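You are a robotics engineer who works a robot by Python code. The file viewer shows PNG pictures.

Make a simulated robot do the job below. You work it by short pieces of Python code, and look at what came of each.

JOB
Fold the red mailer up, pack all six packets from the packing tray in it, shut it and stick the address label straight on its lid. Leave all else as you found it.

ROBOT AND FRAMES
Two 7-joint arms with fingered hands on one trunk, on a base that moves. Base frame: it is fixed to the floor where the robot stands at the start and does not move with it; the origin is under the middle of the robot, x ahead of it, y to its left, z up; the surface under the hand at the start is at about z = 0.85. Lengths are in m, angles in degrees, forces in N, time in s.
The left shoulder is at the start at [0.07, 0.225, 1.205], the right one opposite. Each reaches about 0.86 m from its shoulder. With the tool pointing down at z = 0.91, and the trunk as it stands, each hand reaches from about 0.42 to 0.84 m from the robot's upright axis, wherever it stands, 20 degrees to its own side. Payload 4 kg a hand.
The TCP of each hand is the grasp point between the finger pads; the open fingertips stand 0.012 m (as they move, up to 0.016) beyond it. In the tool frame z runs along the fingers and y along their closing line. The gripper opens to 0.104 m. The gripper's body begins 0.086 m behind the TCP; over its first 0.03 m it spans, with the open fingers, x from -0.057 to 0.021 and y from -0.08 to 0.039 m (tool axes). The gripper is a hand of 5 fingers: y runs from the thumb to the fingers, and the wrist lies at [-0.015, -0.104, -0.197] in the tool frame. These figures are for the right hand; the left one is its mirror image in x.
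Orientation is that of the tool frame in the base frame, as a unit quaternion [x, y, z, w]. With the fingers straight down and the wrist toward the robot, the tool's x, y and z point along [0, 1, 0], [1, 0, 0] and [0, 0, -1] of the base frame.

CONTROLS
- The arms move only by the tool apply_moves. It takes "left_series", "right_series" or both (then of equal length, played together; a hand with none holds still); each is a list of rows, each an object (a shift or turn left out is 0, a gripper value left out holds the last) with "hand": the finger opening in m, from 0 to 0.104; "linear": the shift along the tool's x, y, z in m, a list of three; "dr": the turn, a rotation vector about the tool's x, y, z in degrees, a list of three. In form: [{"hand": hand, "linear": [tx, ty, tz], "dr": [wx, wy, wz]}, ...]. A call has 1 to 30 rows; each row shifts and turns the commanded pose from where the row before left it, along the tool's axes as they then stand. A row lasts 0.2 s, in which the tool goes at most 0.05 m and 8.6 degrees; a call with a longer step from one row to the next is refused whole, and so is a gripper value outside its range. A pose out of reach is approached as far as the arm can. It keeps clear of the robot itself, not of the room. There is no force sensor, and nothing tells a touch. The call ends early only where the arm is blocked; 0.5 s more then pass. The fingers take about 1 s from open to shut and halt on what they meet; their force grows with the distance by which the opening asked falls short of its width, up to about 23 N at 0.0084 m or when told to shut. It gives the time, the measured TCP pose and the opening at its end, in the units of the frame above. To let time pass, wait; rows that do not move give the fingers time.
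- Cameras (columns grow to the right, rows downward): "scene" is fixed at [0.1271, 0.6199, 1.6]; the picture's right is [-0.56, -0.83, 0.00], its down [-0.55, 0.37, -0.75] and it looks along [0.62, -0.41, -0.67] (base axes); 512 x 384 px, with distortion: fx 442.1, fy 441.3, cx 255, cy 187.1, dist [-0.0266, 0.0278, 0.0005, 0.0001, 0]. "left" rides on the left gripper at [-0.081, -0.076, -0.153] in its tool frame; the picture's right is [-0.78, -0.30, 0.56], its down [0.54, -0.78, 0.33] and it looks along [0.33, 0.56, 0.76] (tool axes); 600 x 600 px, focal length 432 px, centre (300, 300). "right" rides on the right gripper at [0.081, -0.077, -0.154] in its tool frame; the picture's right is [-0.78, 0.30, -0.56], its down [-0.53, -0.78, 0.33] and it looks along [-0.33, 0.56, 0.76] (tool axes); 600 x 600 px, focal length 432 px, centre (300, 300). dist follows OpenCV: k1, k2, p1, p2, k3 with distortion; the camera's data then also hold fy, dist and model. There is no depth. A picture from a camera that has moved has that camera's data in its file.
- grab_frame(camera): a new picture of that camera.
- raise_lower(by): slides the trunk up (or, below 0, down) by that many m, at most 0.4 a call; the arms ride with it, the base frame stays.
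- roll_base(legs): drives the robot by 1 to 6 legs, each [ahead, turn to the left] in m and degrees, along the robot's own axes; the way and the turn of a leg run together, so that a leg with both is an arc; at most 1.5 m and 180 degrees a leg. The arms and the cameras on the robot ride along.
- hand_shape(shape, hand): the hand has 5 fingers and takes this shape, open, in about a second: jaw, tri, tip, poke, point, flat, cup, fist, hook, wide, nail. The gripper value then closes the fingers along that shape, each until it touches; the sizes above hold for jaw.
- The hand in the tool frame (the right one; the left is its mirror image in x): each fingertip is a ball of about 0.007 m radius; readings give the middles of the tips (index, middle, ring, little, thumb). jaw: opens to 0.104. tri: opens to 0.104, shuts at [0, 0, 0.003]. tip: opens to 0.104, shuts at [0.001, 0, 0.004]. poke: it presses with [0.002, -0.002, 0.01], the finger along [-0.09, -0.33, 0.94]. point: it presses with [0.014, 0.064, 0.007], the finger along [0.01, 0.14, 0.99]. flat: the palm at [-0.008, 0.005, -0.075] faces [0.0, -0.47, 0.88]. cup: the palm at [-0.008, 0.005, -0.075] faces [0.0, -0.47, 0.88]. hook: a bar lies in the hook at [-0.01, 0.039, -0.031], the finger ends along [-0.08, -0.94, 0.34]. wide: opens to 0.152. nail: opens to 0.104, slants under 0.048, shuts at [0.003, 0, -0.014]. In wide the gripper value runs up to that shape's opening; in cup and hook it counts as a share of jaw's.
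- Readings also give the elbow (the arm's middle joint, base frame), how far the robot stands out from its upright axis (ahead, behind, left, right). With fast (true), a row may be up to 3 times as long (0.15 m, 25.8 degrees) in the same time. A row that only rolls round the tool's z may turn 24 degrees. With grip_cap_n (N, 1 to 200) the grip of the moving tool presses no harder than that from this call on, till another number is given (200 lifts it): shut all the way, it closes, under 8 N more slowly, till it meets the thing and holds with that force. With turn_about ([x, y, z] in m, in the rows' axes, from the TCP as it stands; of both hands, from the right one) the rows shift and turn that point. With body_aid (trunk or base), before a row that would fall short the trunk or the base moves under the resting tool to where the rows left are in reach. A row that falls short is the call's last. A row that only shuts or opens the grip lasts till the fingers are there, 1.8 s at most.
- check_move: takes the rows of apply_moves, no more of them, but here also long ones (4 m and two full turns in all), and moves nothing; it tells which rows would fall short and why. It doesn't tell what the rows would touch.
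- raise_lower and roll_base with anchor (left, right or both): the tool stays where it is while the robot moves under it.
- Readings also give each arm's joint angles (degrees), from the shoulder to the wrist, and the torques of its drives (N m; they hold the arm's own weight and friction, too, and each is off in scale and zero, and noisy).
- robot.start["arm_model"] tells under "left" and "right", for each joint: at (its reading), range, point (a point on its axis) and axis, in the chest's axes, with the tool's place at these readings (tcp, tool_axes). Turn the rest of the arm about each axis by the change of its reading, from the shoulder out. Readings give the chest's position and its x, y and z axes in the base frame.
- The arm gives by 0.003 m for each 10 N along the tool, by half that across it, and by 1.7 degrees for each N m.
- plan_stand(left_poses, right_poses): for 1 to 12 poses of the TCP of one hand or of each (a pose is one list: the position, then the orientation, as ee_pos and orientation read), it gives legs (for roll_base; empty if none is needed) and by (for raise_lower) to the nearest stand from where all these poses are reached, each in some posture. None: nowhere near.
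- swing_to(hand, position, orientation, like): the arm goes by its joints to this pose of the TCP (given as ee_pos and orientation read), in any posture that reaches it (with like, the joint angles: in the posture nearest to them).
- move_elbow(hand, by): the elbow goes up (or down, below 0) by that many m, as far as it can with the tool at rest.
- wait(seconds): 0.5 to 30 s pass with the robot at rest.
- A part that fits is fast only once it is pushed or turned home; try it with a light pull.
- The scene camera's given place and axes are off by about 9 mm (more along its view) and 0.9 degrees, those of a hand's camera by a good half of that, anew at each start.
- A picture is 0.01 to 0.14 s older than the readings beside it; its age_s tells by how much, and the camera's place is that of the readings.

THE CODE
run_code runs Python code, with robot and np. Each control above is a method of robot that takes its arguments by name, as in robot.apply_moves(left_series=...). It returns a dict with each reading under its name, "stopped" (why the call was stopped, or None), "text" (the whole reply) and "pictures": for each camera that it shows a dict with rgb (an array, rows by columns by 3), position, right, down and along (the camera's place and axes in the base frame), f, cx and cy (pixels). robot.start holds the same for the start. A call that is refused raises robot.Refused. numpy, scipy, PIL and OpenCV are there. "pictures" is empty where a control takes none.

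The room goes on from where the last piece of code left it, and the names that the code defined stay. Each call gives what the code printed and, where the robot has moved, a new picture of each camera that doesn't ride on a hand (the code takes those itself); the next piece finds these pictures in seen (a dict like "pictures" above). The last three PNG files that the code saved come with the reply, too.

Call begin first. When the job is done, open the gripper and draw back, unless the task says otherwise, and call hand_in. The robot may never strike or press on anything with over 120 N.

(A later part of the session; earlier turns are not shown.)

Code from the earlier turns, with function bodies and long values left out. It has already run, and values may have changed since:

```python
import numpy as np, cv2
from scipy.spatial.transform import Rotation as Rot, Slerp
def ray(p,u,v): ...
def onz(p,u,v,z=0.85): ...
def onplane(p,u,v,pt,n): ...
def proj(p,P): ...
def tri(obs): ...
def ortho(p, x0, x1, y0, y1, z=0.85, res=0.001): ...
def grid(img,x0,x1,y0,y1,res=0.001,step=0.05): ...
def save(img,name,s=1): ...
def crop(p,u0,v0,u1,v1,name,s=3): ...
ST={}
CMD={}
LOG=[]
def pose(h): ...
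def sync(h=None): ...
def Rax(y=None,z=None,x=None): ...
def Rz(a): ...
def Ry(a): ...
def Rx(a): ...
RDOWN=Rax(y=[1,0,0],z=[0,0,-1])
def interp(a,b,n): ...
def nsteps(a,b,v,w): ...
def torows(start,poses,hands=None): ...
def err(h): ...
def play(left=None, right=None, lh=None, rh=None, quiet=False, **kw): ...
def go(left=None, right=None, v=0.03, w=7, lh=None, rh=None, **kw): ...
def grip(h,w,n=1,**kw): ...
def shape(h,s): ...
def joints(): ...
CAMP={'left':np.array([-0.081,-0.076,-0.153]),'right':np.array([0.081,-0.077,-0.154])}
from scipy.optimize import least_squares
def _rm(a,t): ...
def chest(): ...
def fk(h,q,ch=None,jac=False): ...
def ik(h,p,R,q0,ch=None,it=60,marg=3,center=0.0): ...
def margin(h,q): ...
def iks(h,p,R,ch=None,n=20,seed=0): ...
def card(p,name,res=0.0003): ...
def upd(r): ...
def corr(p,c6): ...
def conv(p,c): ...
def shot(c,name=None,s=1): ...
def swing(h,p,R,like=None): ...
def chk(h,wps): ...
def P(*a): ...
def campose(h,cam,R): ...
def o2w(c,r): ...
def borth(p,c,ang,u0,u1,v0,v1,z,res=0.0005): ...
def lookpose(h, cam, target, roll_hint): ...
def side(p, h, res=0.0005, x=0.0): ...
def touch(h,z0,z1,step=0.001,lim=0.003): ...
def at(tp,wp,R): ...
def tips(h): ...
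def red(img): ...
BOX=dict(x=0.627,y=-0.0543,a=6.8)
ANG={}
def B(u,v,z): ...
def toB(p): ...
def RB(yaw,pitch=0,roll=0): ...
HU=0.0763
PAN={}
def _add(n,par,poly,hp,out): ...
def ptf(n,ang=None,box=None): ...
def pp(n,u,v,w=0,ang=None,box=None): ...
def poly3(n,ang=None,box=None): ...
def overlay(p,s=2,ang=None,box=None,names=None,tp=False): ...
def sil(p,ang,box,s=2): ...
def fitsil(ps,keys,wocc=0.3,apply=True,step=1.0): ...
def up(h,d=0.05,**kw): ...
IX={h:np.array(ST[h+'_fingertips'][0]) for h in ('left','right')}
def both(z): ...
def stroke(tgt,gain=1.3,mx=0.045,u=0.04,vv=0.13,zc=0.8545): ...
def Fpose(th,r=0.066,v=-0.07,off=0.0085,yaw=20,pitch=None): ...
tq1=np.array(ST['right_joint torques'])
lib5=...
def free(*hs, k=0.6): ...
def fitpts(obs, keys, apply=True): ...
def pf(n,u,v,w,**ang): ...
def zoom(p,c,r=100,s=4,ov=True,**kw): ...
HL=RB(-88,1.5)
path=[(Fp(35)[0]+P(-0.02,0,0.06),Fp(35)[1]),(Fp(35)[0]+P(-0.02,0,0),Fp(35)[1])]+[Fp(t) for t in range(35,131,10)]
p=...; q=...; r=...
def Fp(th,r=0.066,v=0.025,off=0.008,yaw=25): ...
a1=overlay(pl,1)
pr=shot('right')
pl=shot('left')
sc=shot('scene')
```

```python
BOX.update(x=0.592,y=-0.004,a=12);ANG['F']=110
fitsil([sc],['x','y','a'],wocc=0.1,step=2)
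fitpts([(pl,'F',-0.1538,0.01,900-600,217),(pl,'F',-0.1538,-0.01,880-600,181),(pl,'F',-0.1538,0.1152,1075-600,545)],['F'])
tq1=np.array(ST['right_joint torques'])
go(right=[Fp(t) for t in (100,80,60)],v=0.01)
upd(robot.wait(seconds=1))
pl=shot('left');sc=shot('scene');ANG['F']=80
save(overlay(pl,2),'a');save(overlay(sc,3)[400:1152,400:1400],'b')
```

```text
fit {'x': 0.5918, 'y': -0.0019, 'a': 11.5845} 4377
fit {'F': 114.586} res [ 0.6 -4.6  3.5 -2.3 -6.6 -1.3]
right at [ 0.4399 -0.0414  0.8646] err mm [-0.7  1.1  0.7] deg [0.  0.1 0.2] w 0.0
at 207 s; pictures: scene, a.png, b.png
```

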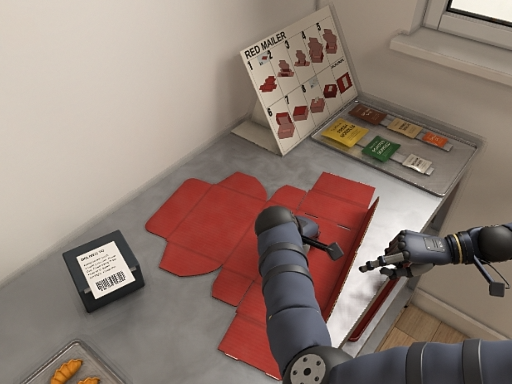

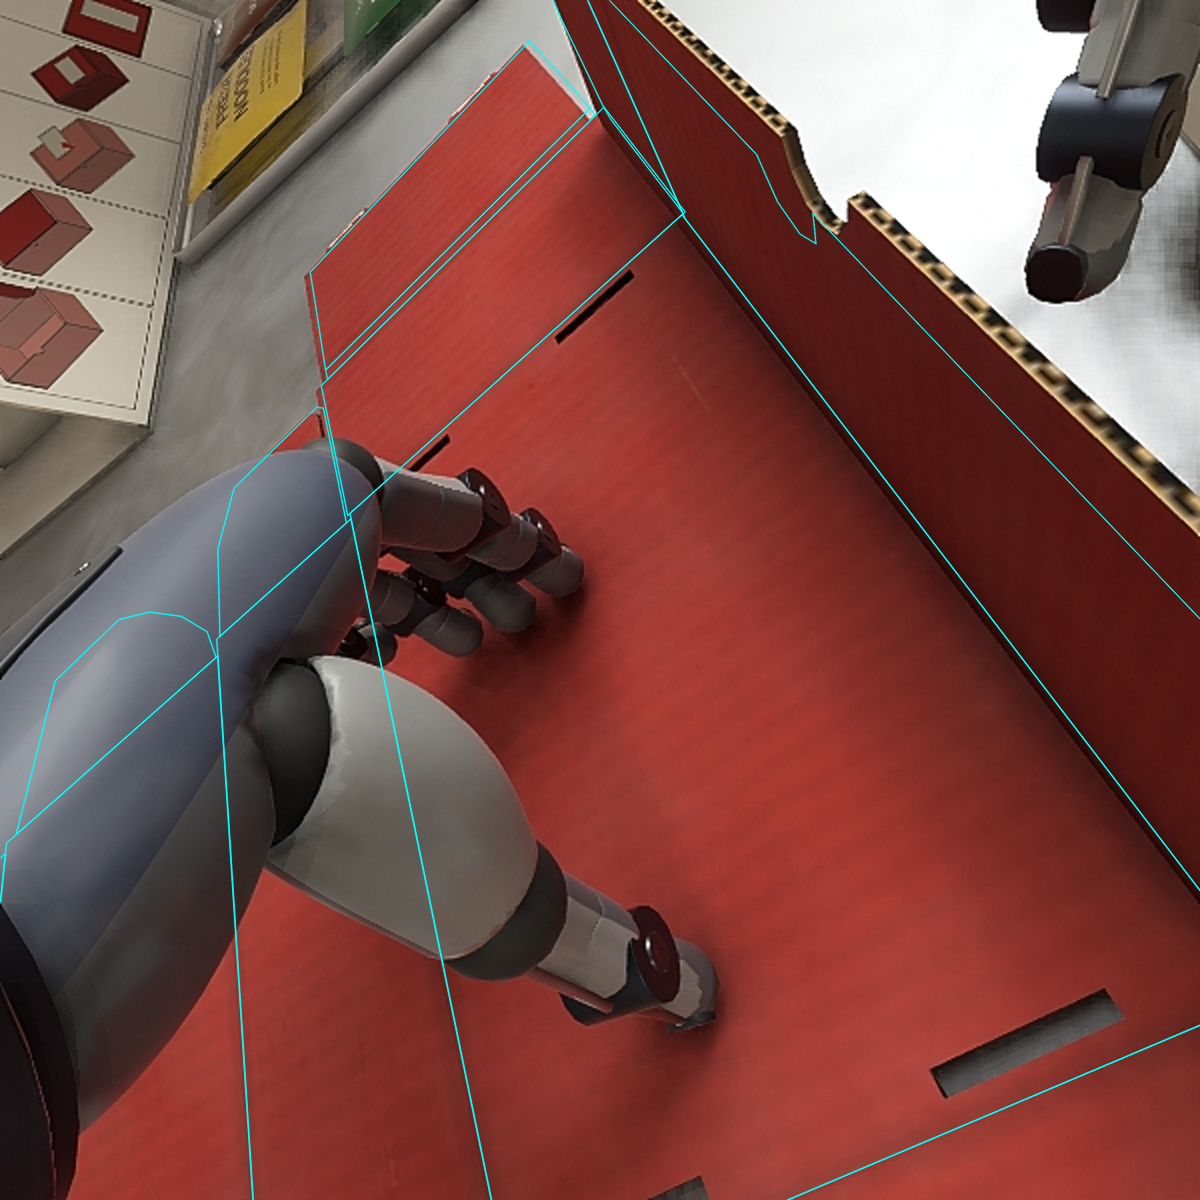

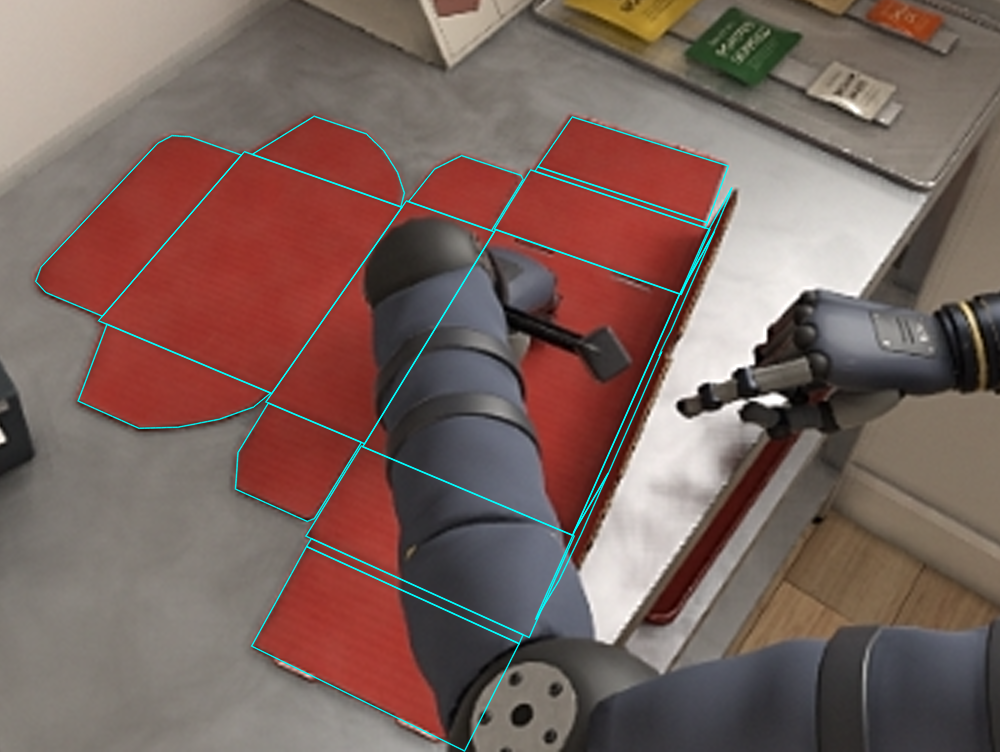

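```python
fitpts([(pl,'F',-0.1538,0.01,857/2,200/2),(pl,'F',-0.1538,-0.01,787/2,128/2)],['F'])
def force(h,t0):
    p,R,pts,J=fk(h,ST[h+'_joint angles'],None,True);d=np.array(ST[h+'_joint torques'])-np.array(t0)
    return -np.linalg.lstsq(J[:3].T,d,rcond=None)[0]
free('right')
up('left',0.015);free('left')
HL=RB(-88,1.5)
go(left=(B(0.024,0.02,0.868),HL));free('left');t0=ST['left_joint torques']
for z in (0.861,0.857,0.853,0.850):
    go(left=(B(0.024,0.02,z),HL),v=0.004,quiet=True);print(z,err('left'),force('left',t0),(tips('left')[:,2]*1000).round(1),ST['left_gripper_width'])
```

```text
fit {'F': 75.3701} res [-3.5 -5.4  1.6  1.9]
left at [0.5955 0.0259 0.8751] err mm [-0.1 -1.3 -0.4] deg [ 0.2  0.  -0. ] w 0.0882
left at [0.6119 0.0217 0.8686] err mm [ 0.7 -0.8  0.6] deg [0.1 0.1 0.2] w 0.0899
0.861 (array([0.0001, 0.0005, 0.0037]), array([ 0.1743, -0.1633,  0.2866])) [-1.1349  1.2175  5.1421] [862.4 861.5 866.  881.8 860.6] 0.0899
0.857 (array([ 0.0003, -0.0012,  0.0062]), array([ 0.2839, -0.2841,  0.1784])) [-1.9206  1.6571  9.8341] [860.9 860.5 864.5 880.3 858.9] 0.0886
0.853 (array([ 0.0005, -0.0006,  0.0097]), array([ 0.0549, -0.2776, -0.0427])) [-2.1664  2.0388 15.1213] [860.6 860.2 864.2 880.  859.3] 0.0887
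0.85 (array([ 0.0003, -0.0006,  0.0128]), array([ 0.0501, -0.3906,  0.0689])) [-1.6054  2.8161 18.5405] [860.7 860.4 864.4 880.2 858.3] 0.0906
at 212 s; pictures: scene
```

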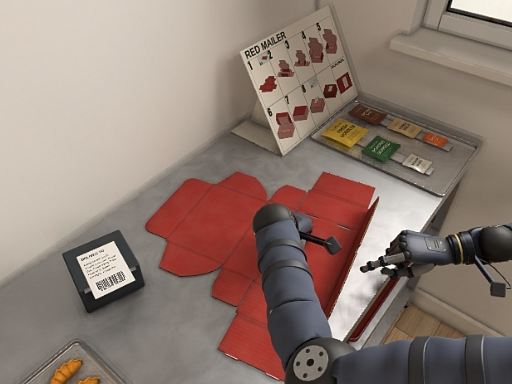

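```python
go(right=Fp(68,v=0.022),v=0.008);free('right');t0=ST['right_joint torques']
go(right=[Fp(t,v=0.022) for t in (80,90)],v=0.008);print(force('right',t0),ST['right_fingertips'][0])
go(right=[Fp(t,v=0.022) for t in (100,110,120,130)],v=0.008);print(force('right',t0),ST['right_fingertips'][0])
pl=shot('left');sc=shot('scene');ANG['F']=128
fitsil([sc],['x','y','a'],wocc=0.1)
a1=overlay(pl,1.5)
go(right=[Fp(t,v=0.022) for t in (115,100,85,70)],v=0.01)
upd(robot.wait(seconds=1))
pl2=shot('left');ANG['F']=90
save(np.hstack([a1,overlay(pl2,1.5)]),'a')
```

```text
right at [ 0.4467 -0.0452  0.8706] err mm [-1.1 -0.5 -0.2] deg [-0.  -0.4  0. ] w 0.0
right at [ 0.4678 -0.0418  0.8833] err mm [-0.7  0.2 -0.7] deg [ 0.1 -0.1  0.2] w 0.0961
[-7.7444 -2.5364  2.1478] [0.0139, 0.0605, -0.0007]
right at [ 0.5052 -0.0372  0.8903] err mm [-1.3 -0.   1.1] deg [ 0.1 -0.1  0.2] w 0.0961
[-17.3456  -4.7065   3.6702] [0.0143, 0.0627, 0.0003]
fit {'x': 0.5933, 'y': -0.0021, 'a': 11.865} 4358
right at [ 0.4511 -0.0452  0.872 ] err mm [-0.1  0.2 -0.3] deg [-0.3 -0.2 -0. ] w 0.0961
at 220 s; pictures: scene, a.png
```

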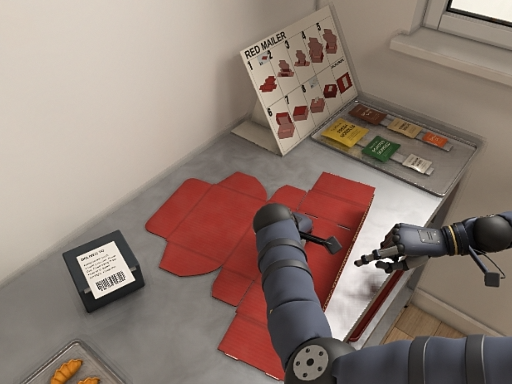

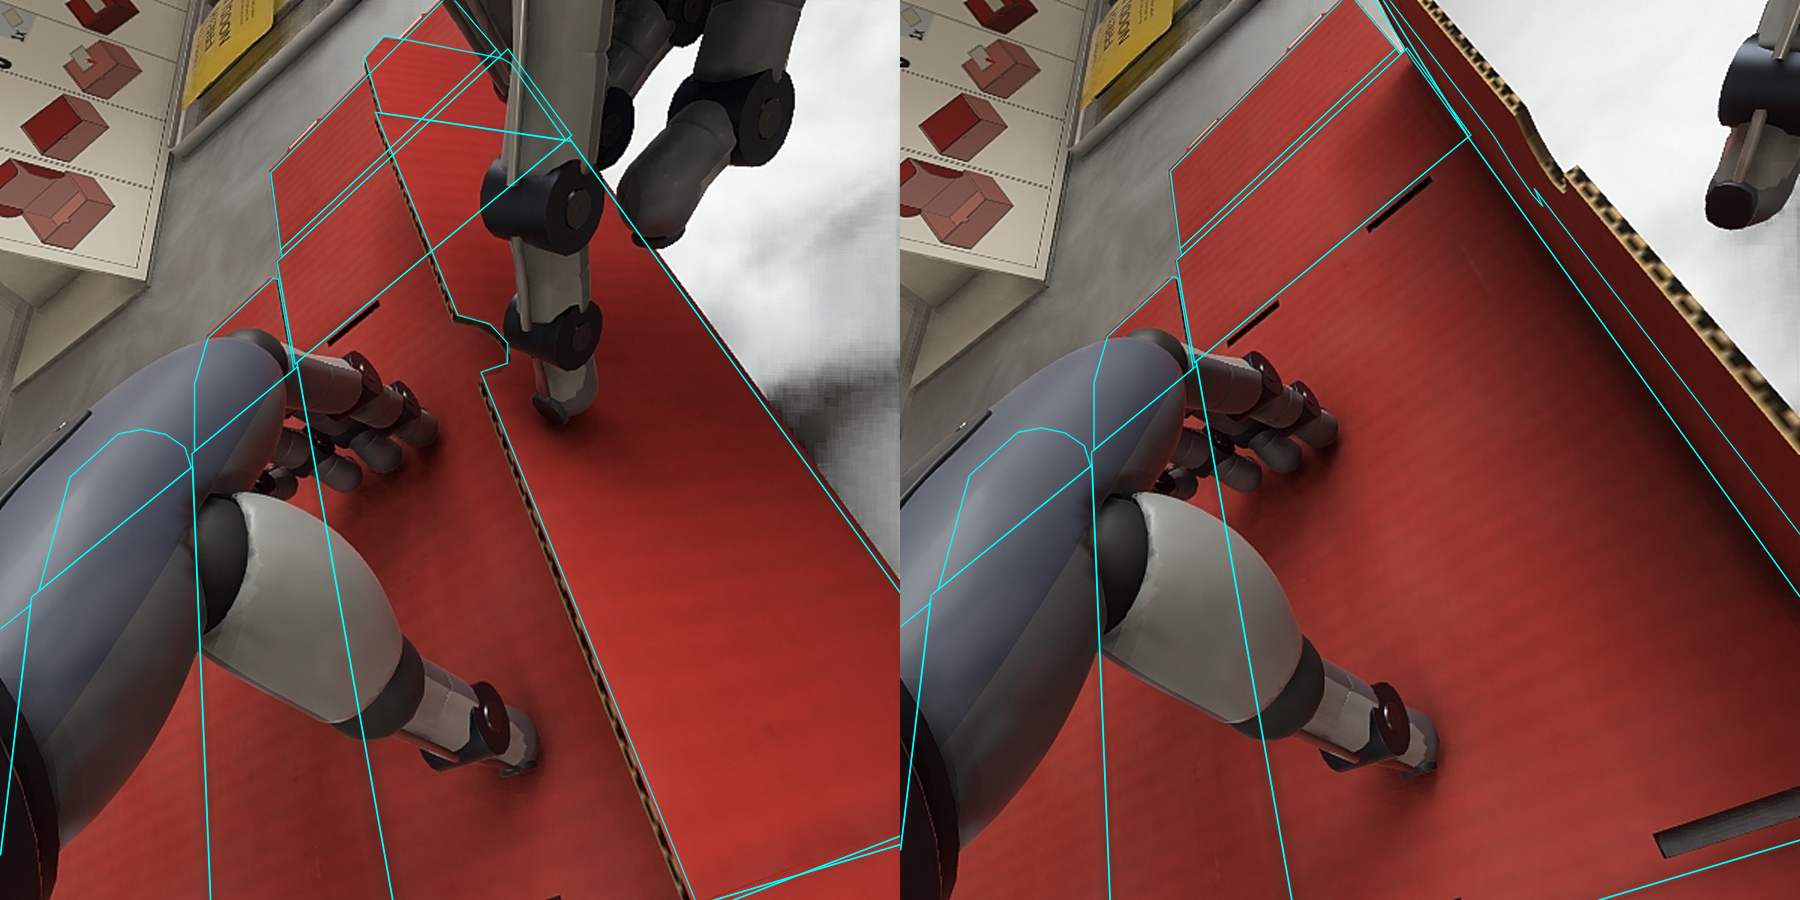

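```python
fitpts([(pl2,'F',-0.1538,0.01,(1573-900)/1.5,172/1.5),(pl2,'F',-0.1538,-0.01,(1522-900)/1.5,112/1.5)],['F'])
upd(robot.wait(seconds=15))
pl3=shot('left')
save(np.hstack([zoom(pl2,(450,110),100,3),zoom(pl3,(450,110),100,3)]),'a')
```

```text
fit {'F': 84.9148} res [-3.8 -5.2  0.2 -0.3]
zoom origin 350 10 scale 3
zoom origin 350 10 scale 3
at 235 s; pictures: scene, a.png
```

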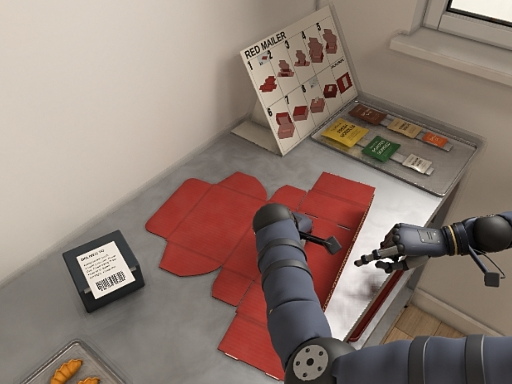

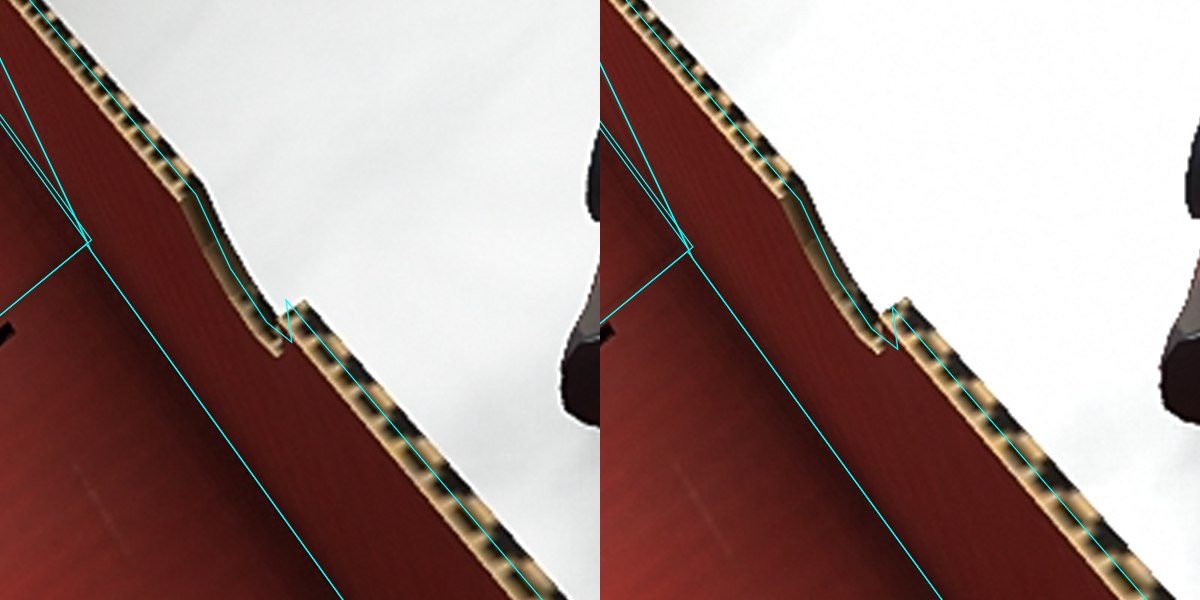

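```python
go(right=[Fp(t,v=0.022) for t in (80,90,100,110,120,130,137)],v=0.008)
go(right=[Fp(t,v=0.022) for t in (125,115,100,85,72)],v=0.01)
upd(robot.wait(seconds=1))
pl2=shot('left');ANG['F']=90
save(zoom(pl2,(450,130),130,3),'a')
```

```text
right at [ 0.5121 -0.0379  0.8861] err mm [-2.5 -1.5  1.7] deg [ 0.2 -0.2  0.5] w 0.0961
right at [ 0.4532 -0.0454  0.8739] err mm [ 0.2 -0.1  0.1] deg [-0.2 -0.2 -0.2] w 0.0001
zoom origin 320 0 scale 3
at 241 s; pictures: scene, a.png
```

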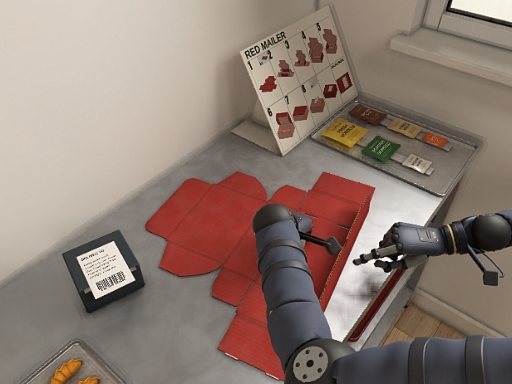

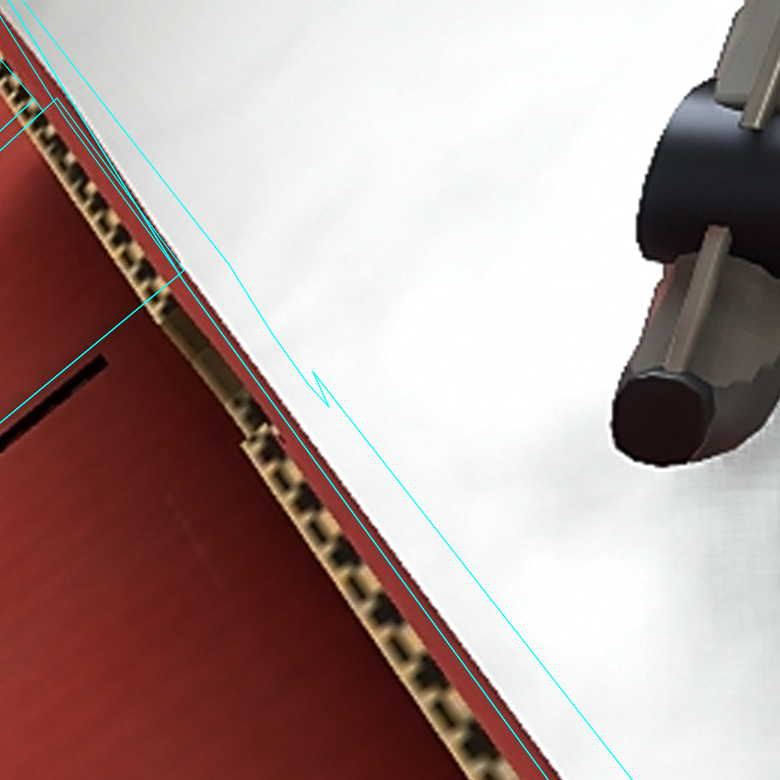

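```python
fitpts([(pl2,'F',-0.1538,0.01,320+253/3,437/3),(pl2,'F',-0.1538,-0.01,320+167/3,315/3)],['F'])
lib6 = r'''
def handcaps(h,shp,w=0.0):
    C=[];W=P(-0.015,-0.104,-0.197);ax=P(0,0.6,0.8)
    def add(n,pts,r):
        pts=[np.array(x,float) for x in pts]
        for a,b in zip(pts[:-1],pts[1:]): C.append((n,a,b,r))
    add('wrist',[W,W],0.043);add('cuff',[W,W+0.06*ax],0.034);add('cuff',[W+0.06*ax,W+0.085*ax],0.028)
    for x in (0.008,-0.015,-0.042): add('palm',[(x*0.7-0.004,-0.045,-0.122),(x,0.030,-0.083)],0.016)
    cam=P(0.085,-0.083,-0.162);add('cam',[cam,cam],0.024);add('stalk',[W+0.045*ax,cam],0.008)
    li=lambda ws,ps:tuple(np.interp(w,ws,[p[k] for p in ps]) for k in range(len(ps[0])))
    xs=[0.006,-0.011,-0.027,-0.042];M=[(0.012,0.036,-0.081),(-0.010,0.040,-0.078),(-0.030,0.036,-0.081),(-0.048,0.030,-0.086)]
    curl=[None,[(-0.010,0.035,-0.031),(-0.009,0.006,-0.031),(-0.009,-0.004,-0.047)],[(-0.028,0.026,-0.035),(-0.026,0.0,-0.038),(-0.025,-0.007,-0.055)],[(-0.044,0.018,-0.044),(-0.040,-0.003,-0.046),(-0.037,-0.008,-0.061)]]
    ws=[0,0.04,0.104];yt=w/2+0.007
    jawi=[(0.009,)+li(ws,[(0.025,-0.034),(0.046,-0.034),(0.052,-0.036)]),(0.007,)+li(ws,[(0.015,-0.009),(0.040,-0.009),(0.058,-0.012)]),(0.006,yt,0.004)]
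    jawt=[(0.006,)+li(ws,[(-0.024,-0.05),(-0.038,-0.052),(-0.038,-0.052)]),(0.003,)+li(ws,[(-0.011,-0.016),(-0.033,-0.017),(-0.051,-0.017)]),(0,-yt,0.002)]
    F=list(curl);T=jawt
    if shp in('jaw','tri'):
        m=[li(ws,[(0.037,-0.032),(0.055,-0.035),(0.068,-0.042)]),li(ws,[(0.02,-0.008),(0.043,-0.008),(0.069,-0.014)])]
        F[0]=jawi;F[1]=[(-0.011,)+m[0],(-0.011,)+m[1],(-0.011,yt,0.004)]
        if shp=='jaw':
            F[2]=[(-0.029,jawi[0][1]+0.004,-0.037),(-0.028,jawi[1][1]+0.002,-0.013),(-0.027,yt,0)];F[3]=[(-0.046,jawi[0][1]-0.003,-0.048),(-0.044,jawi[1][1],-0.027),(-0.042,yt+0.002,-0.013)]
    elif shp=='tip': F[0]=[jawi[0],(0.004,)+jawi[1][1:],(0.001,yt,0.003)]
    elif shp=='nail':
        wn=[0,0.04,0.06];zt=np.interp(w,[0.045,0.06],[-0.0145,-0.005])
        F[0]=[(0.008,)+li(wn,[(0.044,-0.033),(0.061,-0.041),(0.061,-0.041)]),(0.004,)+li(wn,[(0.026,-0.014),(0.047,-0.018),(0.053,-0.015)]),(0.002,yt,zt)]
        T=[(0.006,-0.043,-0.053),(0.003,)+li(wn,[(-0.026,-0.02),(-0.047,-0.021),(-0.051,-0.022)]),(0.001,-yt,zt)]
    elif shp=='point': F[0]=[(0.013,0.062,-0.041),(0.014,0.068,-0.017),(0.014,0.065,-0.001)];T=[(0.014,-0.006,-0.056),(0.018,0.02,-0.032),(0.019,0.033,-0.027)]
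    elif shp in('poke','fist'):
        F[0]=[(0.008,0.025,-0.033),(0.005,0.015,-0.01),(0.003,0.004,0.004)] if shp=='poke' else [(0.010,0.03,-0.034),(0.008,0.004,-0.034),(0.006,-0.004,-0.05)]
        T=[(0.012,-0.038,-0.052),(0.013,-0.013,-0.025),(0.012,0.001,-0.038)]
    elif shp=='flat':
        F=[[(0.012,0.073,-0.053),(0.012,0.096,-0.023)],[(-0.011,0.077,-0.048),(-0.011,0.102,-0.0145)],[(-0.031,0.07,-0.05),(-0.033,0.092,-0.018)],[(-0.053,0.052,-0.055),(-0.058,0.065,-0.026)]];T=[(0.03,0.012,-0.07),(0.043,0.055,-0.047)]
    for n,m,f in zip(('index','middle','ring','little'),M,F):
        add(n,[m]+f[:-1],0.0088);add(n+'tip',f[-2:],0.0072)
    add('thumb',[(0.008,-0.022,-0.092),T[0]],0.014);add('thumb',T[:-1],0.009);add('thumbtip',T[-2:],0.0072)
    pts=[];rs=[];ns=[]
    for n,a,b,r in C:
        k=max(1,int(np.ceil(np.linalg.norm(b-a)/0.006)))
        for t in np.linspace(0,1,k+1): pts.append(a+(b-a)*t);rs.append(r);ns.append(n)
    pts=np.array(pts)
    if h=='left': pts[:,0]*=-1
    return pts,np.array(rs),np.array(ns)
def handw(h,ps,shp,w=0.0,q=None):
    pts,rs,ns=handcaps(h,shp,w);X=ps[0]+ps[1].apply(pts)
    if q is not None:
        j=fk(h,q)[2];S=j[3]+(j[5]-j[3])*np.linspace(0,1,25)[:,None]
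        X=np.vstack([X,S]);rs=np.r_[rs,np.linspace(0.05,0.04,25)];ns=np.r_[ns,['forearm']*25]
    return X,rs,ns
def dpoly(X,n,ang=None,box=None):
    R,t=ptf(n,ang,box);L=(X-t)@R;po=PAN[n][1];a=po;b=np.roll(po,-1,0);d=b-a
    q=L[:,None,:2]-a[None];tt=np.clip((q*d).sum(2)/(d*d).sum(1),0,1);e=np.linalg.norm(q-tt[...,None]*d,axis=2).min(1)
    x,y=L[:,0:1],L[:,1:2];cr=((a[:,1]>y)!=(b[:,1]>y))&(x<a[:,0]+(y-a[:,1])*d[:,0]/np.where(d[:,1]==0,1e-9,d[:,1]))
    e=np.where(cr.sum(1)%2==1,0,e);return np.hypot(e,L[:,2])-0.00125
def dbox(X,c,half,a=0):
    L=np.abs(Rz(-a).apply(X-np.array(c)))-np.array(half);return np.linalg.norm(np.maximum(L,0),axis=1)+np.minimum(L.max(1),0)
ENV={'table':((0.73,0.2,0.5),(0.298,0.9,0.3498),0),'wall':((1.13,0,1),(0.1,2,1),0),'rwall':((0.5,-0.80,1),(1,0.1,1),0),
     'card':((0.93,-0.46,0.99),(0.09,0.215,0.14),0),'tray':((0.635,-0.51,0.86),(0.2,0.15,0.015),0),'disp':((0.885,0.315,0.89),(0.08,0.06,0.05),-19)}
def clear(h,ps,shp,w=0.0,ang=None,box=None,q=None,lim=0.008,skip=()):
    X,rs,ns=handw(h,ps,shp,w,q);out={}
    for n in list(PAN)+list(ENV):
        d=(dpoly(X,n,ang,box) if n in PAN else dbox(X,*ENV[n]))-rs
        for i in np.where(d<lim)[0]:
            k=(str(ns[i]),n)
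            if k[0] in skip or k in skip: continue
            out[k]=min(out.get(k,9),d[i])
    return ' '.join('%s/%s:%d'%(a,b,round(v*1000)) for (a,b),v in sorted(out.items(),key=lambda x:x[1])[:7])
def hh(A,B_):
    (X,r,n),(Y,s,m)=A,B_;D=np.linalg.norm(X[:,None]-Y[None],axis=2)-r[:,None]-s[None];i,j=np.unravel_index(D.argmin(),D.shape);return '%s~%s:%d'%(n[i],m[j],D[i,j]*1000)
def A(**k):
    a=dict(ANG);a.update(k);return a
def reach(h,poses,q=None):
    q=ST[h+'_joint angles'] if q is None else q;out=[]
    for p,r in poses:
        q,e,pts=ik(h,p,r,q,center=0.2);out.append((q,e))
    return out
'''
open('lib6.py','w').write(lib6); exec(lib6)
# check the model on the scene picture
sc=shot('scene');im=cv2.resize(sc['rgb'],None,fx=3,fy=3,interpolation=cv2.INTER_CUBIC);ov=im.copy()
for h,s,w in (('left','jaw',0.09),('right','point',0)):
    X,rs,ns=handw(h,pose(h),s,w,ST[h+'_joint angles'])
    for x,r in zip(X,rs):
        uv=(proj(sc,x)[0]+0.5)*3;cv2.circle(ov,(int(uv[0]),int(uv[1])),int(3*442*r/np.dot(x-sc['position'],sc['along'])),(0,255,0),-1)
save(cv2.addWeighted(ov,0.25,im,0.75,0)[450:,600:],'a')
up('left',0.10);p,r=CMD['right'];go(right=(p+P(-0.01,-0.02,0.09),r));free()
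```

```text
fit {'F': 95.5454} res [-3.2 -3.9  0.2  0.4]
left at [0.6112 0.0232 0.9506] err mm [-0.1  0.7  0.6] deg [-0.1 -0.  -0. ] w 0.0907
right at [ 0.4432 -0.0639  0.9644] err mm [0.3 1.3 0.6] deg [-0.2  0.  -0.2] w 0.0001
at 245 s; pictures: scene, a.png
```

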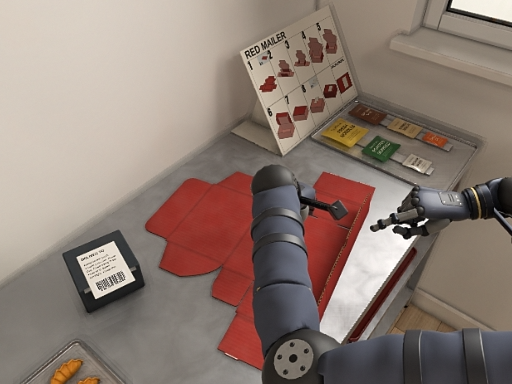

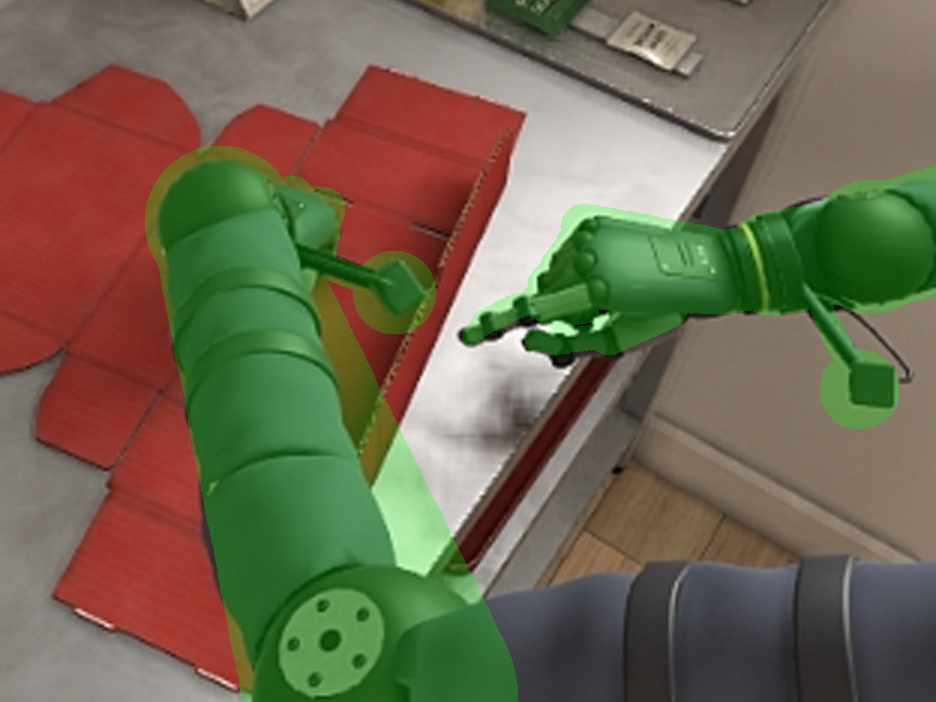

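```python
def flip(phi,box):
    # box pose with the back wall flat on the table and the base tipped up by phi about the back crease
    b=dict(box);c=P(box['x'],box['y'],0)+Rz(box['a']).apply([HU,0,0])
    o=c+Rz(box['a']).apply([-HU*np.cos(np.radians(phi)),0,HU*np.sin(np.radians(phi))])
    b.update(x=o[0],y=o[1],dz=o[2],ry=phi);return b
def minclear(X,rs,names,ang,box):
    return min(((dpoly(X,n,ang,box) if n in PAN else dbox(X,*ENV[n]))-rs).min() for n in names)
import itertools
old=dict(BOX);BOX.update(x=0.52,y=-0.03,a=12)
IXL=P(-0.014,0.064,-0.001)
res_=[]
ch=(ST['chest position']+P(0,0,-0.06),np.array(ST['chest axes']).T)
for yaw,pitch,roll,v,d in itertools.product((-80,-90,-100,-110),(10,20),(0,15,30),(0.06,0.10),(0.04,0.055)):
    R=Rz(BOX['a'])*Ry(roll)*Rz(yaw)*Ry(-pitch)*RDOWN
    ps=at(IXL,B(HU+d,v,0.86),R);X,rs,ns=handw('left',ps,'point')
    low=(X[:,2]-rs).min()-0.8525
    cl=[minclear(X,rs,['base','F','Fel','Sl','Il','disp'],A(K=ph),flip(ph,BOX)) for ph in (95,110,125,137)]
    q,e,_=ik('left',ps[0],R,ST['left_joint angles'],ch,center=0.2)
    if e<0.001 and low>-0.002: res_.append((cl[1],yaw,pitch,roll,v,d,np.round(np.array(cl)*1000),q.round(0)))
for r in sorted(res_,key=lambda x:-x[0])[:14]: print(r[1:])
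BOX.update(old)
```

```text
(-80, 10, 30, 0.1, 0.055, array([ 10.,  13.,  -1., -25.]), array([ 53.,  29., -55.,  51., 106., -77., -50.]))
(-80, 10, 30, 0.1, 0.04, array([  3.,   7., -16., -24.]), array([ 51.,  31., -55.,  57., 106., -75., -48.]))
(-100, 20, 0, 0.1, 0.055, array([  0.,   6.,  -6., -28.]), array([ 47.,  28., -45.,  52., 107., -74., -89.]))
(-100, 20, 0, 0.1, 0.04, array([ -0.,   6., -16., -29.]), array([ 45.,  30., -46.,  58., 107., -72., -87.]))
(-110, 20, 0, 0.1, 0.055, array([ 27.,   5., -14., -17.]), array([  56.,   19.,  -48.,   31.,  107.,  -86., -103.]))
(-90, 20, 15, 0.1, 0.055, array([-10.,   4.,  -2., -31.]), array([ 45.,  29., -44.,  52., 108., -74., -73.]))
(-90, 20, 15, 0.1, 0.04, array([ -5.,   3., -14., -31.]), array([ 43.,  31., -45.,  58., 108., -72., -71.]))
(-90, 20, 0, 0.1, 0.055, array([  4.,   2., -27., -21.]), array([ 41.,  34., -45.,  66., 105., -62., -78.]))
(-110, 20, 0, 0.1, 0.04, array([ 15.,   2.,  -8., -16.]), array([ 53.,  23., -49.,  41., 108., -83., -99.]))
(-90, 10, 15, 0.1, 0.055, array([-13.,   0.,  -9., -26.]), array([ 52.,  30., -54.,  55., 105., -74., -66.]))
(-80, 10, 15, 0.1, 0.055, array([  0.,   0., -28., -17.]), array([ 49.,  36., -56.,  68., 101., -64., -51.]))
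(-90, 10, 30, 0.1, 0.055, array([ 24.,  -2.,   1., -14.]), array([ 58.,  19., -53.,  29., 107., -88., -69.]))
(-80, 20, 15, 0.1, 0.055, array([ -6.,  -2., -30., -19.]), array([ 40.,  36., -46.,  68., 105., -61., -59.]))
(-90, 10, 30, 0.1, 0.04, array([ 10.,  -3.,   5., -17.]), array([ 55.,  23., -54.,  40., 108., -85., -64.]))
at 245 s; pictures: none, as the robot has not moved
```

```python
old=dict(BOX);BOX.update(x=0.487,y=-0.05,a=10);TGT=dict(BOX)
def holdpose(yaw=-80,pitch=10,roll=30,v=0.10,d=0.05,z=0.86):
    R=Rz(BOX['a'])*Ry(roll)*Rz(yaw)*Ry(-pitch)*RDOWN;return at(IXL,B(HU+d,v,z),R)
def Kp(phi,r,v=0.085,off=0.009,yaw=18,pitch=None):
    b=flip(phi,BOX)
    return at(IX['right'],pp('base',HU-r,v,-off,None,b),RB(yaw,np.interp(phi,[0,40,90,137],[55,48,30,10]) if pitch is None else pitch))
hp=holdpose();ql,e,_=ik('left',*hp,ST['left_joint angles'],center=0.2);print('left',ql.round(0),e)
q=ST['right_joint angles']
for ph,r in [(0,0.165),(0,0.148),(10,0.143),(20,0.14),(40,0.135),(60,0.13),(80,0.12),(100,0.11),(110,0.10),(125,0.07),(137,0.065)]:
    ps=Kp(ph,r);q,e,pts=ik('right',*ps,q,center=0.2)
    print(ph,q.round(0),round(e,3),'wr',pts[5].round(2),'|',clear('right',ps,'point',0,A(K=ph),flip(ph,BOX),q,lim=0.004),'|',clear('left',hp,'point',0,A(K=ph),flip(ph,BOX),ql,lim=0.004),hh(handw('right',ps,'point'),handw('left',hp,'point')))
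print(chk('right',[Kp(60,0.2),Kp(0,0.17),Kp(0,0.148),Kp(40,0.135),Kp(110,0.1)]))
BOX.update(old)
```

```text
left [ 47.  26. -55.  51. 104. -73. -54.] 2.0080643042067844e-07
0 [-35.  -0. -16.  87. -24.  38.  10.] 0.0 wr [ 0.17 -0.13  0.82] |  | indextip/K:0 indextip/table:3 indextip~indextip:201
0 [-30.   5. -24.  87.  -8.  35.  -1.] 0.0 wr [ 0.19 -0.13  0.82] | indextip/F:-6 indextip/base:-6 index/F:-4 index/base:-3 | indextip/K:0 indextip/table:3 indextip~indextip:185
10 [-31.  10. -28.  95.   2.  27.  -9.] 0.0 wr [ 0.19 -0.13  0.85] | index/F:-7 index/base:-7 indextip/base:-6 indextip/F:-6 | indextip/K:0 indextip/table:3 indextip~indextip:178
20 [-32.  12. -30. 102.  10.  20. -16.] 0.0 wr [ 0.2  -0.12  0.88] | index/base:-9 index/F:-9 indextip/base:-7 indextip/F:-7 | indextip/K:0 indextip/table:3 indextip~indextip:173
40 [-32.  10. -27. 113.  13.   5. -20.] 0.0 wr [ 0.22 -0.12  0.94] | index/base:-5 index/F:-5 indextip/base:-3 indextip/F:-3 | indextip/K:0 indextip/table:3 indextip~thumbtip:159
60 [-28.   5. -26. 121.   4. -16. -12.] 0.0 wr [ 0.26 -0.11  1.  ] | index/base:-2 indextip/base:0 index/F:1 indextip/F:2 | indextip/K:0 indextip/table:3 indextip~thumbtip:138
80 [-15.   8. -30. 123.  -7. -35.   6.] 0.0 wr [ 0.31 -0.1   1.04] | indextip/base:0 index/base:2 | indextip/K:0 indextip/table:3 indextip~index:109
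100 [  0.  12. -37. 119.  -5. -50.  17.] 0.0 wr [ 0.36 -0.09  1.06] | indextip/base:0 | indextip/K:0 indextip/table:3 cam/Il:4 indextip~index:75
110 [  8.  15. -41. 116.  -3. -55.  22.] 0.0 wr [ 0.38 -0.08  1.07] | indextip/base:0 | indextip/K:0 indextip/table:3 indextip~index:56
125 [ 13.  17. -46. 111.   1. -59.  26.] 0.0 wr [ 0.4  -0.07  1.06] | indextip/base:0 | cuff/Il:-6 palm/Il:0 indextip/K:0 thumb/Pl:3 thumb/Sl:3 palm/Pl:3 thumb/Il:3 indextip~index:30
137 [ 19.  17. -49. 107.   6. -64.  28.] 0.0 wr [ 0.42 -0.07  1.07] | indextip/base:1 | cuff/Il:-29 palm/Sl:-17 thumb/Sl:-15 palm/Il:-13 palm/Pl:-12 thumb/Pl:-11 index/Sl:-9 indextip~index:18
every row is in reach
at 245 s; pictures: scene
```

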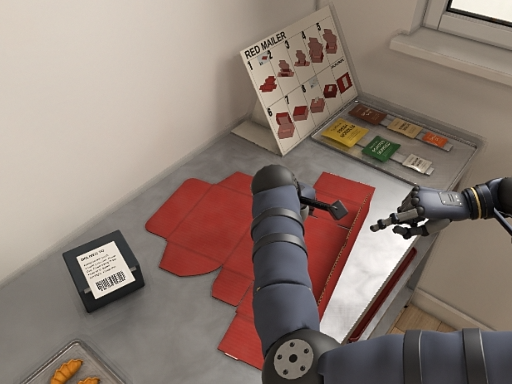

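```python
go(left=(P(0.55,0.28,1.02),Rz(-50)*Ry(-10)*RDOWN));free('left')
shape('right','jaw');grip('right',0.035)
sc=shot('scene');fitsil([sc],['x','y','a'],wocc=0.1)
def pinchF(v=0.04,hgt=0.056,dz=0): return (pp('F',-HU-hgt,v)+P(0,0,dz),RB(0,0))
print(chk('right',[pinchF(dz=0.07),pinchF()]))
go(right=pinchF(dz=0.07));free('right');go(right=pinchF(),v=0.012)
grip('right',0.0,grip_cap_n=10)
print(ST['right_fingertips'])
g=pinchF();old=dict(BOX);BOX.update(TGT);g2=pinchF();print(chk('right',g2))
pr=shot('right','a')
```

```text
left at [0.5515 0.2797 1.0182] err mm [ 1.5 -0.3 -1.8] deg [-0.2 -0.2 -0.1] w 0.0907
right width 0.0365 None
fit {'x': 0.5933, 'y': -0.0024, 'a': 11.9011} 4396
every row is in reach
right at [0.5147 0.0212 0.9769] err mm [-0.9 -0.9 -0. ] deg [-0.2  0.1 -0.2] w 0.0348
right at [0.5156 0.0209 0.9044] err mm [-0.1 -1.2 -2.5] deg [-0.2  0.1 -0. ] w 0.0348
right width 0.0 None
[[0.0063, 0.0031, 0.0038], [-0.0106, 0.0062, 0.0037], [-0.0277, 0.0045, -0.0002], [-0.0427, 0.0049, -0.0116], [-0.0001, -0.0098, 0.0047]]
every row is in reach
at 255 s; pictures: scene, a.png
```

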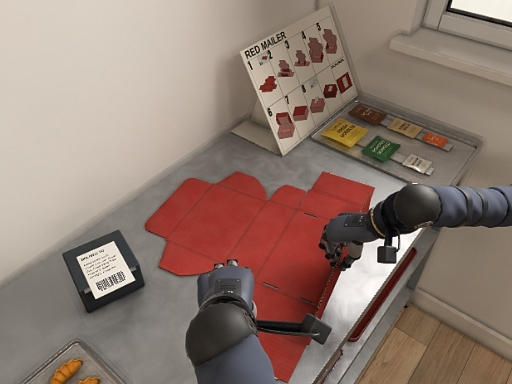

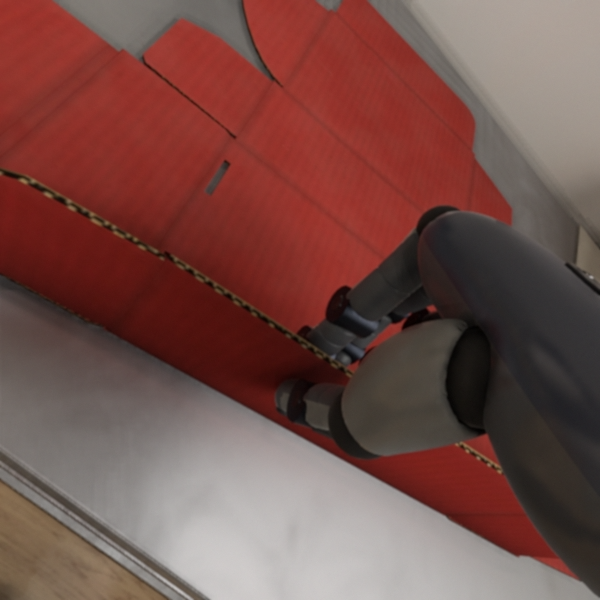

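```python
go(right=(g2[0]+P(0,0,0.003),g2[1]),v=0.01,w=1)
go(right=g2,v=0.01)
grip('right',0.035);up('right',0.06)
go(left=(P(0.50,0.40,1.08),Rz(-30)*Ry(-10)*RDOWN),right=(P(0.42,-0.2,1.02),Rz(15)*Ry(-20)*RDOWN));free()
sc=shot('scene');fitsil([sc],['x','y','a'],wocc=0.1,step=2);fitsil([sc],['x','y','a','F'],wocc=0.1)
save(overlay(sc,3)[400:1152,400:1400],'a')
```

```text
right at [ 0.4107 -0.0238  0.9085] err mm [ 0.4 -0.9 -1.4] deg [0.2 0.1 0.2] w 0.0
right at [ 0.4109 -0.0236  0.9065] err mm [ 0.6 -0.7 -0.4] deg [0.2 0.1 0.2] w 0.0
right width 0.0326 None
right at [ 0.4103 -0.0234  0.9649] err mm [ 0.  -0.5 -2. ] deg [0.  0.2 0. ] w 0.0326
left at [0.528  0.3313 1.0441] err mm [ 28.  -68.7 -35.9] deg [ -0.2  -0.3 -11.3] w 0.0907
right at [ 0.4158 -0.0838  0.983 ] err mm [ -4.2 116.2 -37. ] deg [-3.1 12.8 -3.1] w 0.0326
fit {'x': 0.4897, 'y': -0.0544, 'a': 4.8519} 3482
fit {'x': 0.4895, 'y': -0.0544, 'a': 4.8951, 'F': 82.7215} 3437
at 263 s; pictures: scene, a.png
```

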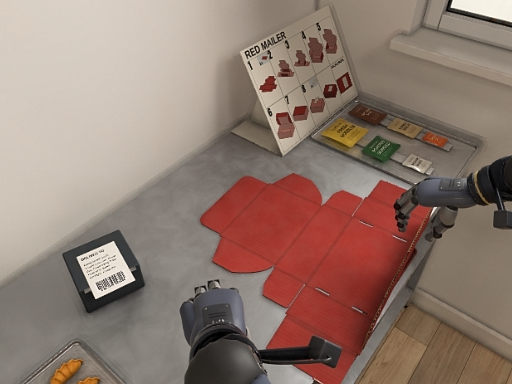

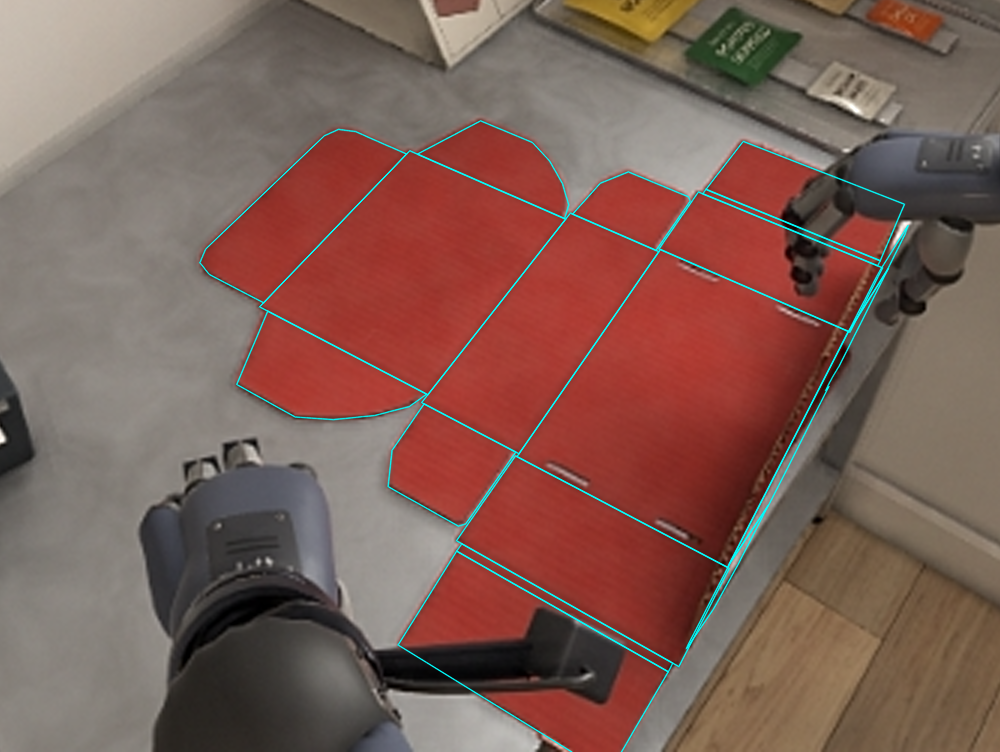

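```python
print(LOG[-1][:700]);ANG['F']=95
lib7 = r'''
class Short(Exception): pass
def play(left=None,right=None,lh=None,rh=None,quiet=False,**kw):
    n=max(len(left or []),len(right or []));ser={}
    for h,ps,hh_ in (('left',left,lh),('right',right,rh)):
        if ps:
            ps=list(ps)+[ps[-1]]*(n-len(ps))
            if hh_ is not None and np.isscalar(hh_): hh_=[hh_]*n
            if hh_ is not None: hh_=list(hh_)+[None]*(n-len(hh_))
            ser[h]=(ps,torows(CMD[h],ps,hh_))
    for i in range(0,n,30):
        a={h+'_series':ser[h][1][i:i+30] for h in ser}
        t=robot.check_move(**a)['text']
        if 'every row is in reach' not in t: raise Short('not moved: '+t.split('fingertips')[0])
        r=upd(robot.apply_moves(**a,**kw))
        for h in ser: CMD[h]=ser[h][0][min(i+30,n)-1]
        LOG.append(r['text'])
        head=r['text'].split('time_s')[0]
        if r['stopped'] or 'short' in r['text']:
            print('STOPPED:',r['stopped'],head,[l for l in r['text'].split('\n') if 'short' in l])
            for h in ser: print(h,'err',*err(h));sync(h)
            raise Short()
    if not quiet:
        for h in ser:
            e,a=err(h);print(h,'at',pose(h)[0],'err mm',(e*1000).round(1),'deg',a.round(1),'w',ST[h+'_gripper_width'])
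    return True
'''
open('lib7.py','w').write(lib7); exec(lib7)
upd(robot.wait(seconds=0.5));sync();joints();print(ST['chest position'])
```

```text
time_s: 262.5
left_ee_pos: [0.3964, 0.481, 1.0441]
left_orientation: [0.83, 0.55, 0.05, 0.075]
left_gripper_width: 0.0907
left_shape: jaw
left_fingertips: [[-0.0057, 0.0529, 0.0035], [0.0109, 0.0518, 0.0038], [0.0263, 0.0522, 0.0], [0.0433, 0.0518, -0.0157], [-0.0001, -0.0528, 0.0035]]
left_joint angles: [48.6, 86.2, -60.7, 113.3, 101.4, -35.0, -25.4]
left_joint torques: [6.54, 6.97, 7.42, 0.4, 0.29, 0.56, 0.0]
left_elbow: [-0.03, 0.5728, 1.2767]
right_ee_pos: [0.421, 0.0517, 0.983]
right_orientation: [0.497, 0.866, 0.051, 0.03]
right_gripper_width: 0.0326
right_shape: jaw
right_fingertips: [[0.0065, 0.0234, 0.0046], [-0.0116, 0.0252, 0.0042], [-0.0271, 0.0249, 0.0011], [-0.0427, 0.0266, -0.
L [48.6, 86.1, -60.7, 113.3, 101.4, -35.0, -25.3] elb [0.1521 0.5541 1.2759]
R [13.1, 30.4, -50.0, 143.7, -1.4, -95.8, 47.2] elb [ 0.2024 -0.3738  1.0157]
[ 0.0506 -0.0002  1.2946]
at 263 s; pictures: scene
```

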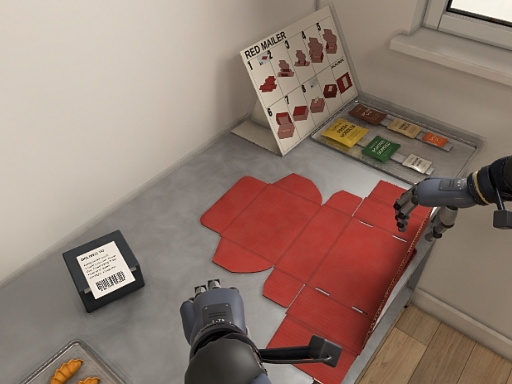

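```python
print(LOG[-1][-500:])
shape('left','point');shape('right','point')
IXL=np.array(ST['left_fingertips'][0]);IX['right']=np.array(ST['right_fingertips'][0]);print(IXL,IX['right'])
def Kp(phi,r,v=0.09,off=0.009,yaw=20,pitch=None):
    b=flip(phi,BOX)
    return at(IX['right'],pp('base',HU-r,v,-off,None,b),RB(yaw,np.interp(phi,[0,20,40,90,137],[64,60,50,30,10]) if pitch is None else pitch))
hp=holdpose(v=0.098,d=0.045)
pathR=[(P(0.40,-0.08,0.96),RB(20,35)),Kp(30,0.22,pitch=55),Kp(0,0.185,off=0.014),Kp(0,0.147,off=0.014)]
print(chk('right',pathR+[Kp(20,0.14),Kp(60,0.13),Kp(110,0.1)]));print(chk('left',[holdpose(v=0.098,d=0.045,z=0.93),hp]))
q=ST['right_joint angles']
for ps in pathR:
    q,e,pts=ik('right',*ps,q,center=0.2);print(q.round(0),round(e,3),pts[5].round(2),clear('right',ps,'point',0,q=q))
```

```text
hed as far as the arm can: row 3 (row 3: joint 4 at its end (1 is at the shoulder); short by 0.015 m and 2.0 degrees)
left joints allow a turn about the tool's z of: [170.0, -10.0]
right joints allow a turn about the tool's z of: [50.0, -300.0]
trunk travel left (down, up): [-0.79, 0.15]
robot x, y, heading: [0.0467, 0.0175, 18.8]
stands out: [0.556, 0.27, 0.619, 0.455]
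chest position: [0.0484, 0.0159, 1.2946]
chest axes: [[0.9474, 0.32, -0.0004], [-0.32, 0.9474, -0.0003], [0.0003, 0.0004, 1.0]]
[-0.0138  0.0626  0.0004] [ 0.0143  0.0637 -0.0009]
right hand would fall short: row 1 (row 1: joint 4 at its end (1 is at the shoulder); short by 0.027 m and 30.0 degrees; another posture of the arm reaches the last pose; with body_aid the robot looks for a place from which the rows are in reach)
every row is in reach
[ -9.  48. -54. 139. -43. -47.  67.] 0.0 [ 0.23 -0.18  1.06] 
[ -11.   35.  -73.  113. -103.  -54.  108.] 0.0 [ 0.14 -0.11  0.93] 
[   4.   23.  -90.   73. -111.  -76.  135.] 0.0 [ 0.16 -0.11  0.77] 
[   9.   22.  -91.   72. -108.  -75.  136.] 0.0 [ 0.2  -0.1   0.77] index/base:-3 index/F:-3 indextip/base:-2 indextip/F:-2
at 266 s; pictures: scene
```

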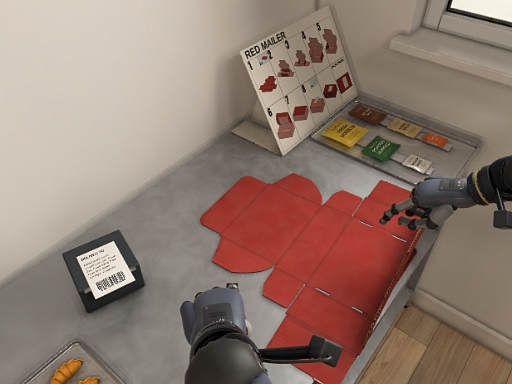

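```python
print(CMD['right'][0],CMD['right'][1].as_euler('ZYX',degrees=True))
def route(h,wps,shp,w=0,ang=None,box=None,lim=0.008,v=0.02):
    cur=CMD[h];q=ST[h+'_joint angles'];last=None
    for k,wp in enumerate(wps):
        for ps in interp(cur,wp,nsteps(cur,wp,v,6)):
            c=clear(h,ps,shp,w,ang,box,lim=lim)
            if c and c!=last: print('  seg',k,ps[0].round(3),c)
            last=c
        cur=wp
    print(h,chk(h,wps))
for w0 in [(P(0.43,-0.06,0.955),RB(20,25)),(P(0.44,-0.05,0.96),RB(25,35))]:
    pathR=[w0,(P(0.36,-0.04,0.90),RB(25,50)),Kp(0,0.19,off=-0.02,pitch=58),Kp(0,0.175,off=0.014),Kp(0,0.147,off=0.014)]
    route('right',pathR,'point')
```

```text
[ 0.4159 -0.0839  0.9829] [101.8924   0.0725 173.2177]
  seg 4 [0.379 0.004 0.78 ] indextip/base:7 indextip/F:7
  seg 4 [0.393 0.005 0.78 ] index/base:-3 index/F:-3 indextip/base:-2 indextip/F:-2
right every row is in reach
  seg 4 [0.379 0.004 0.78 ] indextip/base:7 indextip/F:7
  seg 4 [0.393 0.005 0.78 ] index/base:-3 index/F:-3 indextip/base:-2 indextip/F:-2
right every row is in reach
at 266 s; pictures: scene
```

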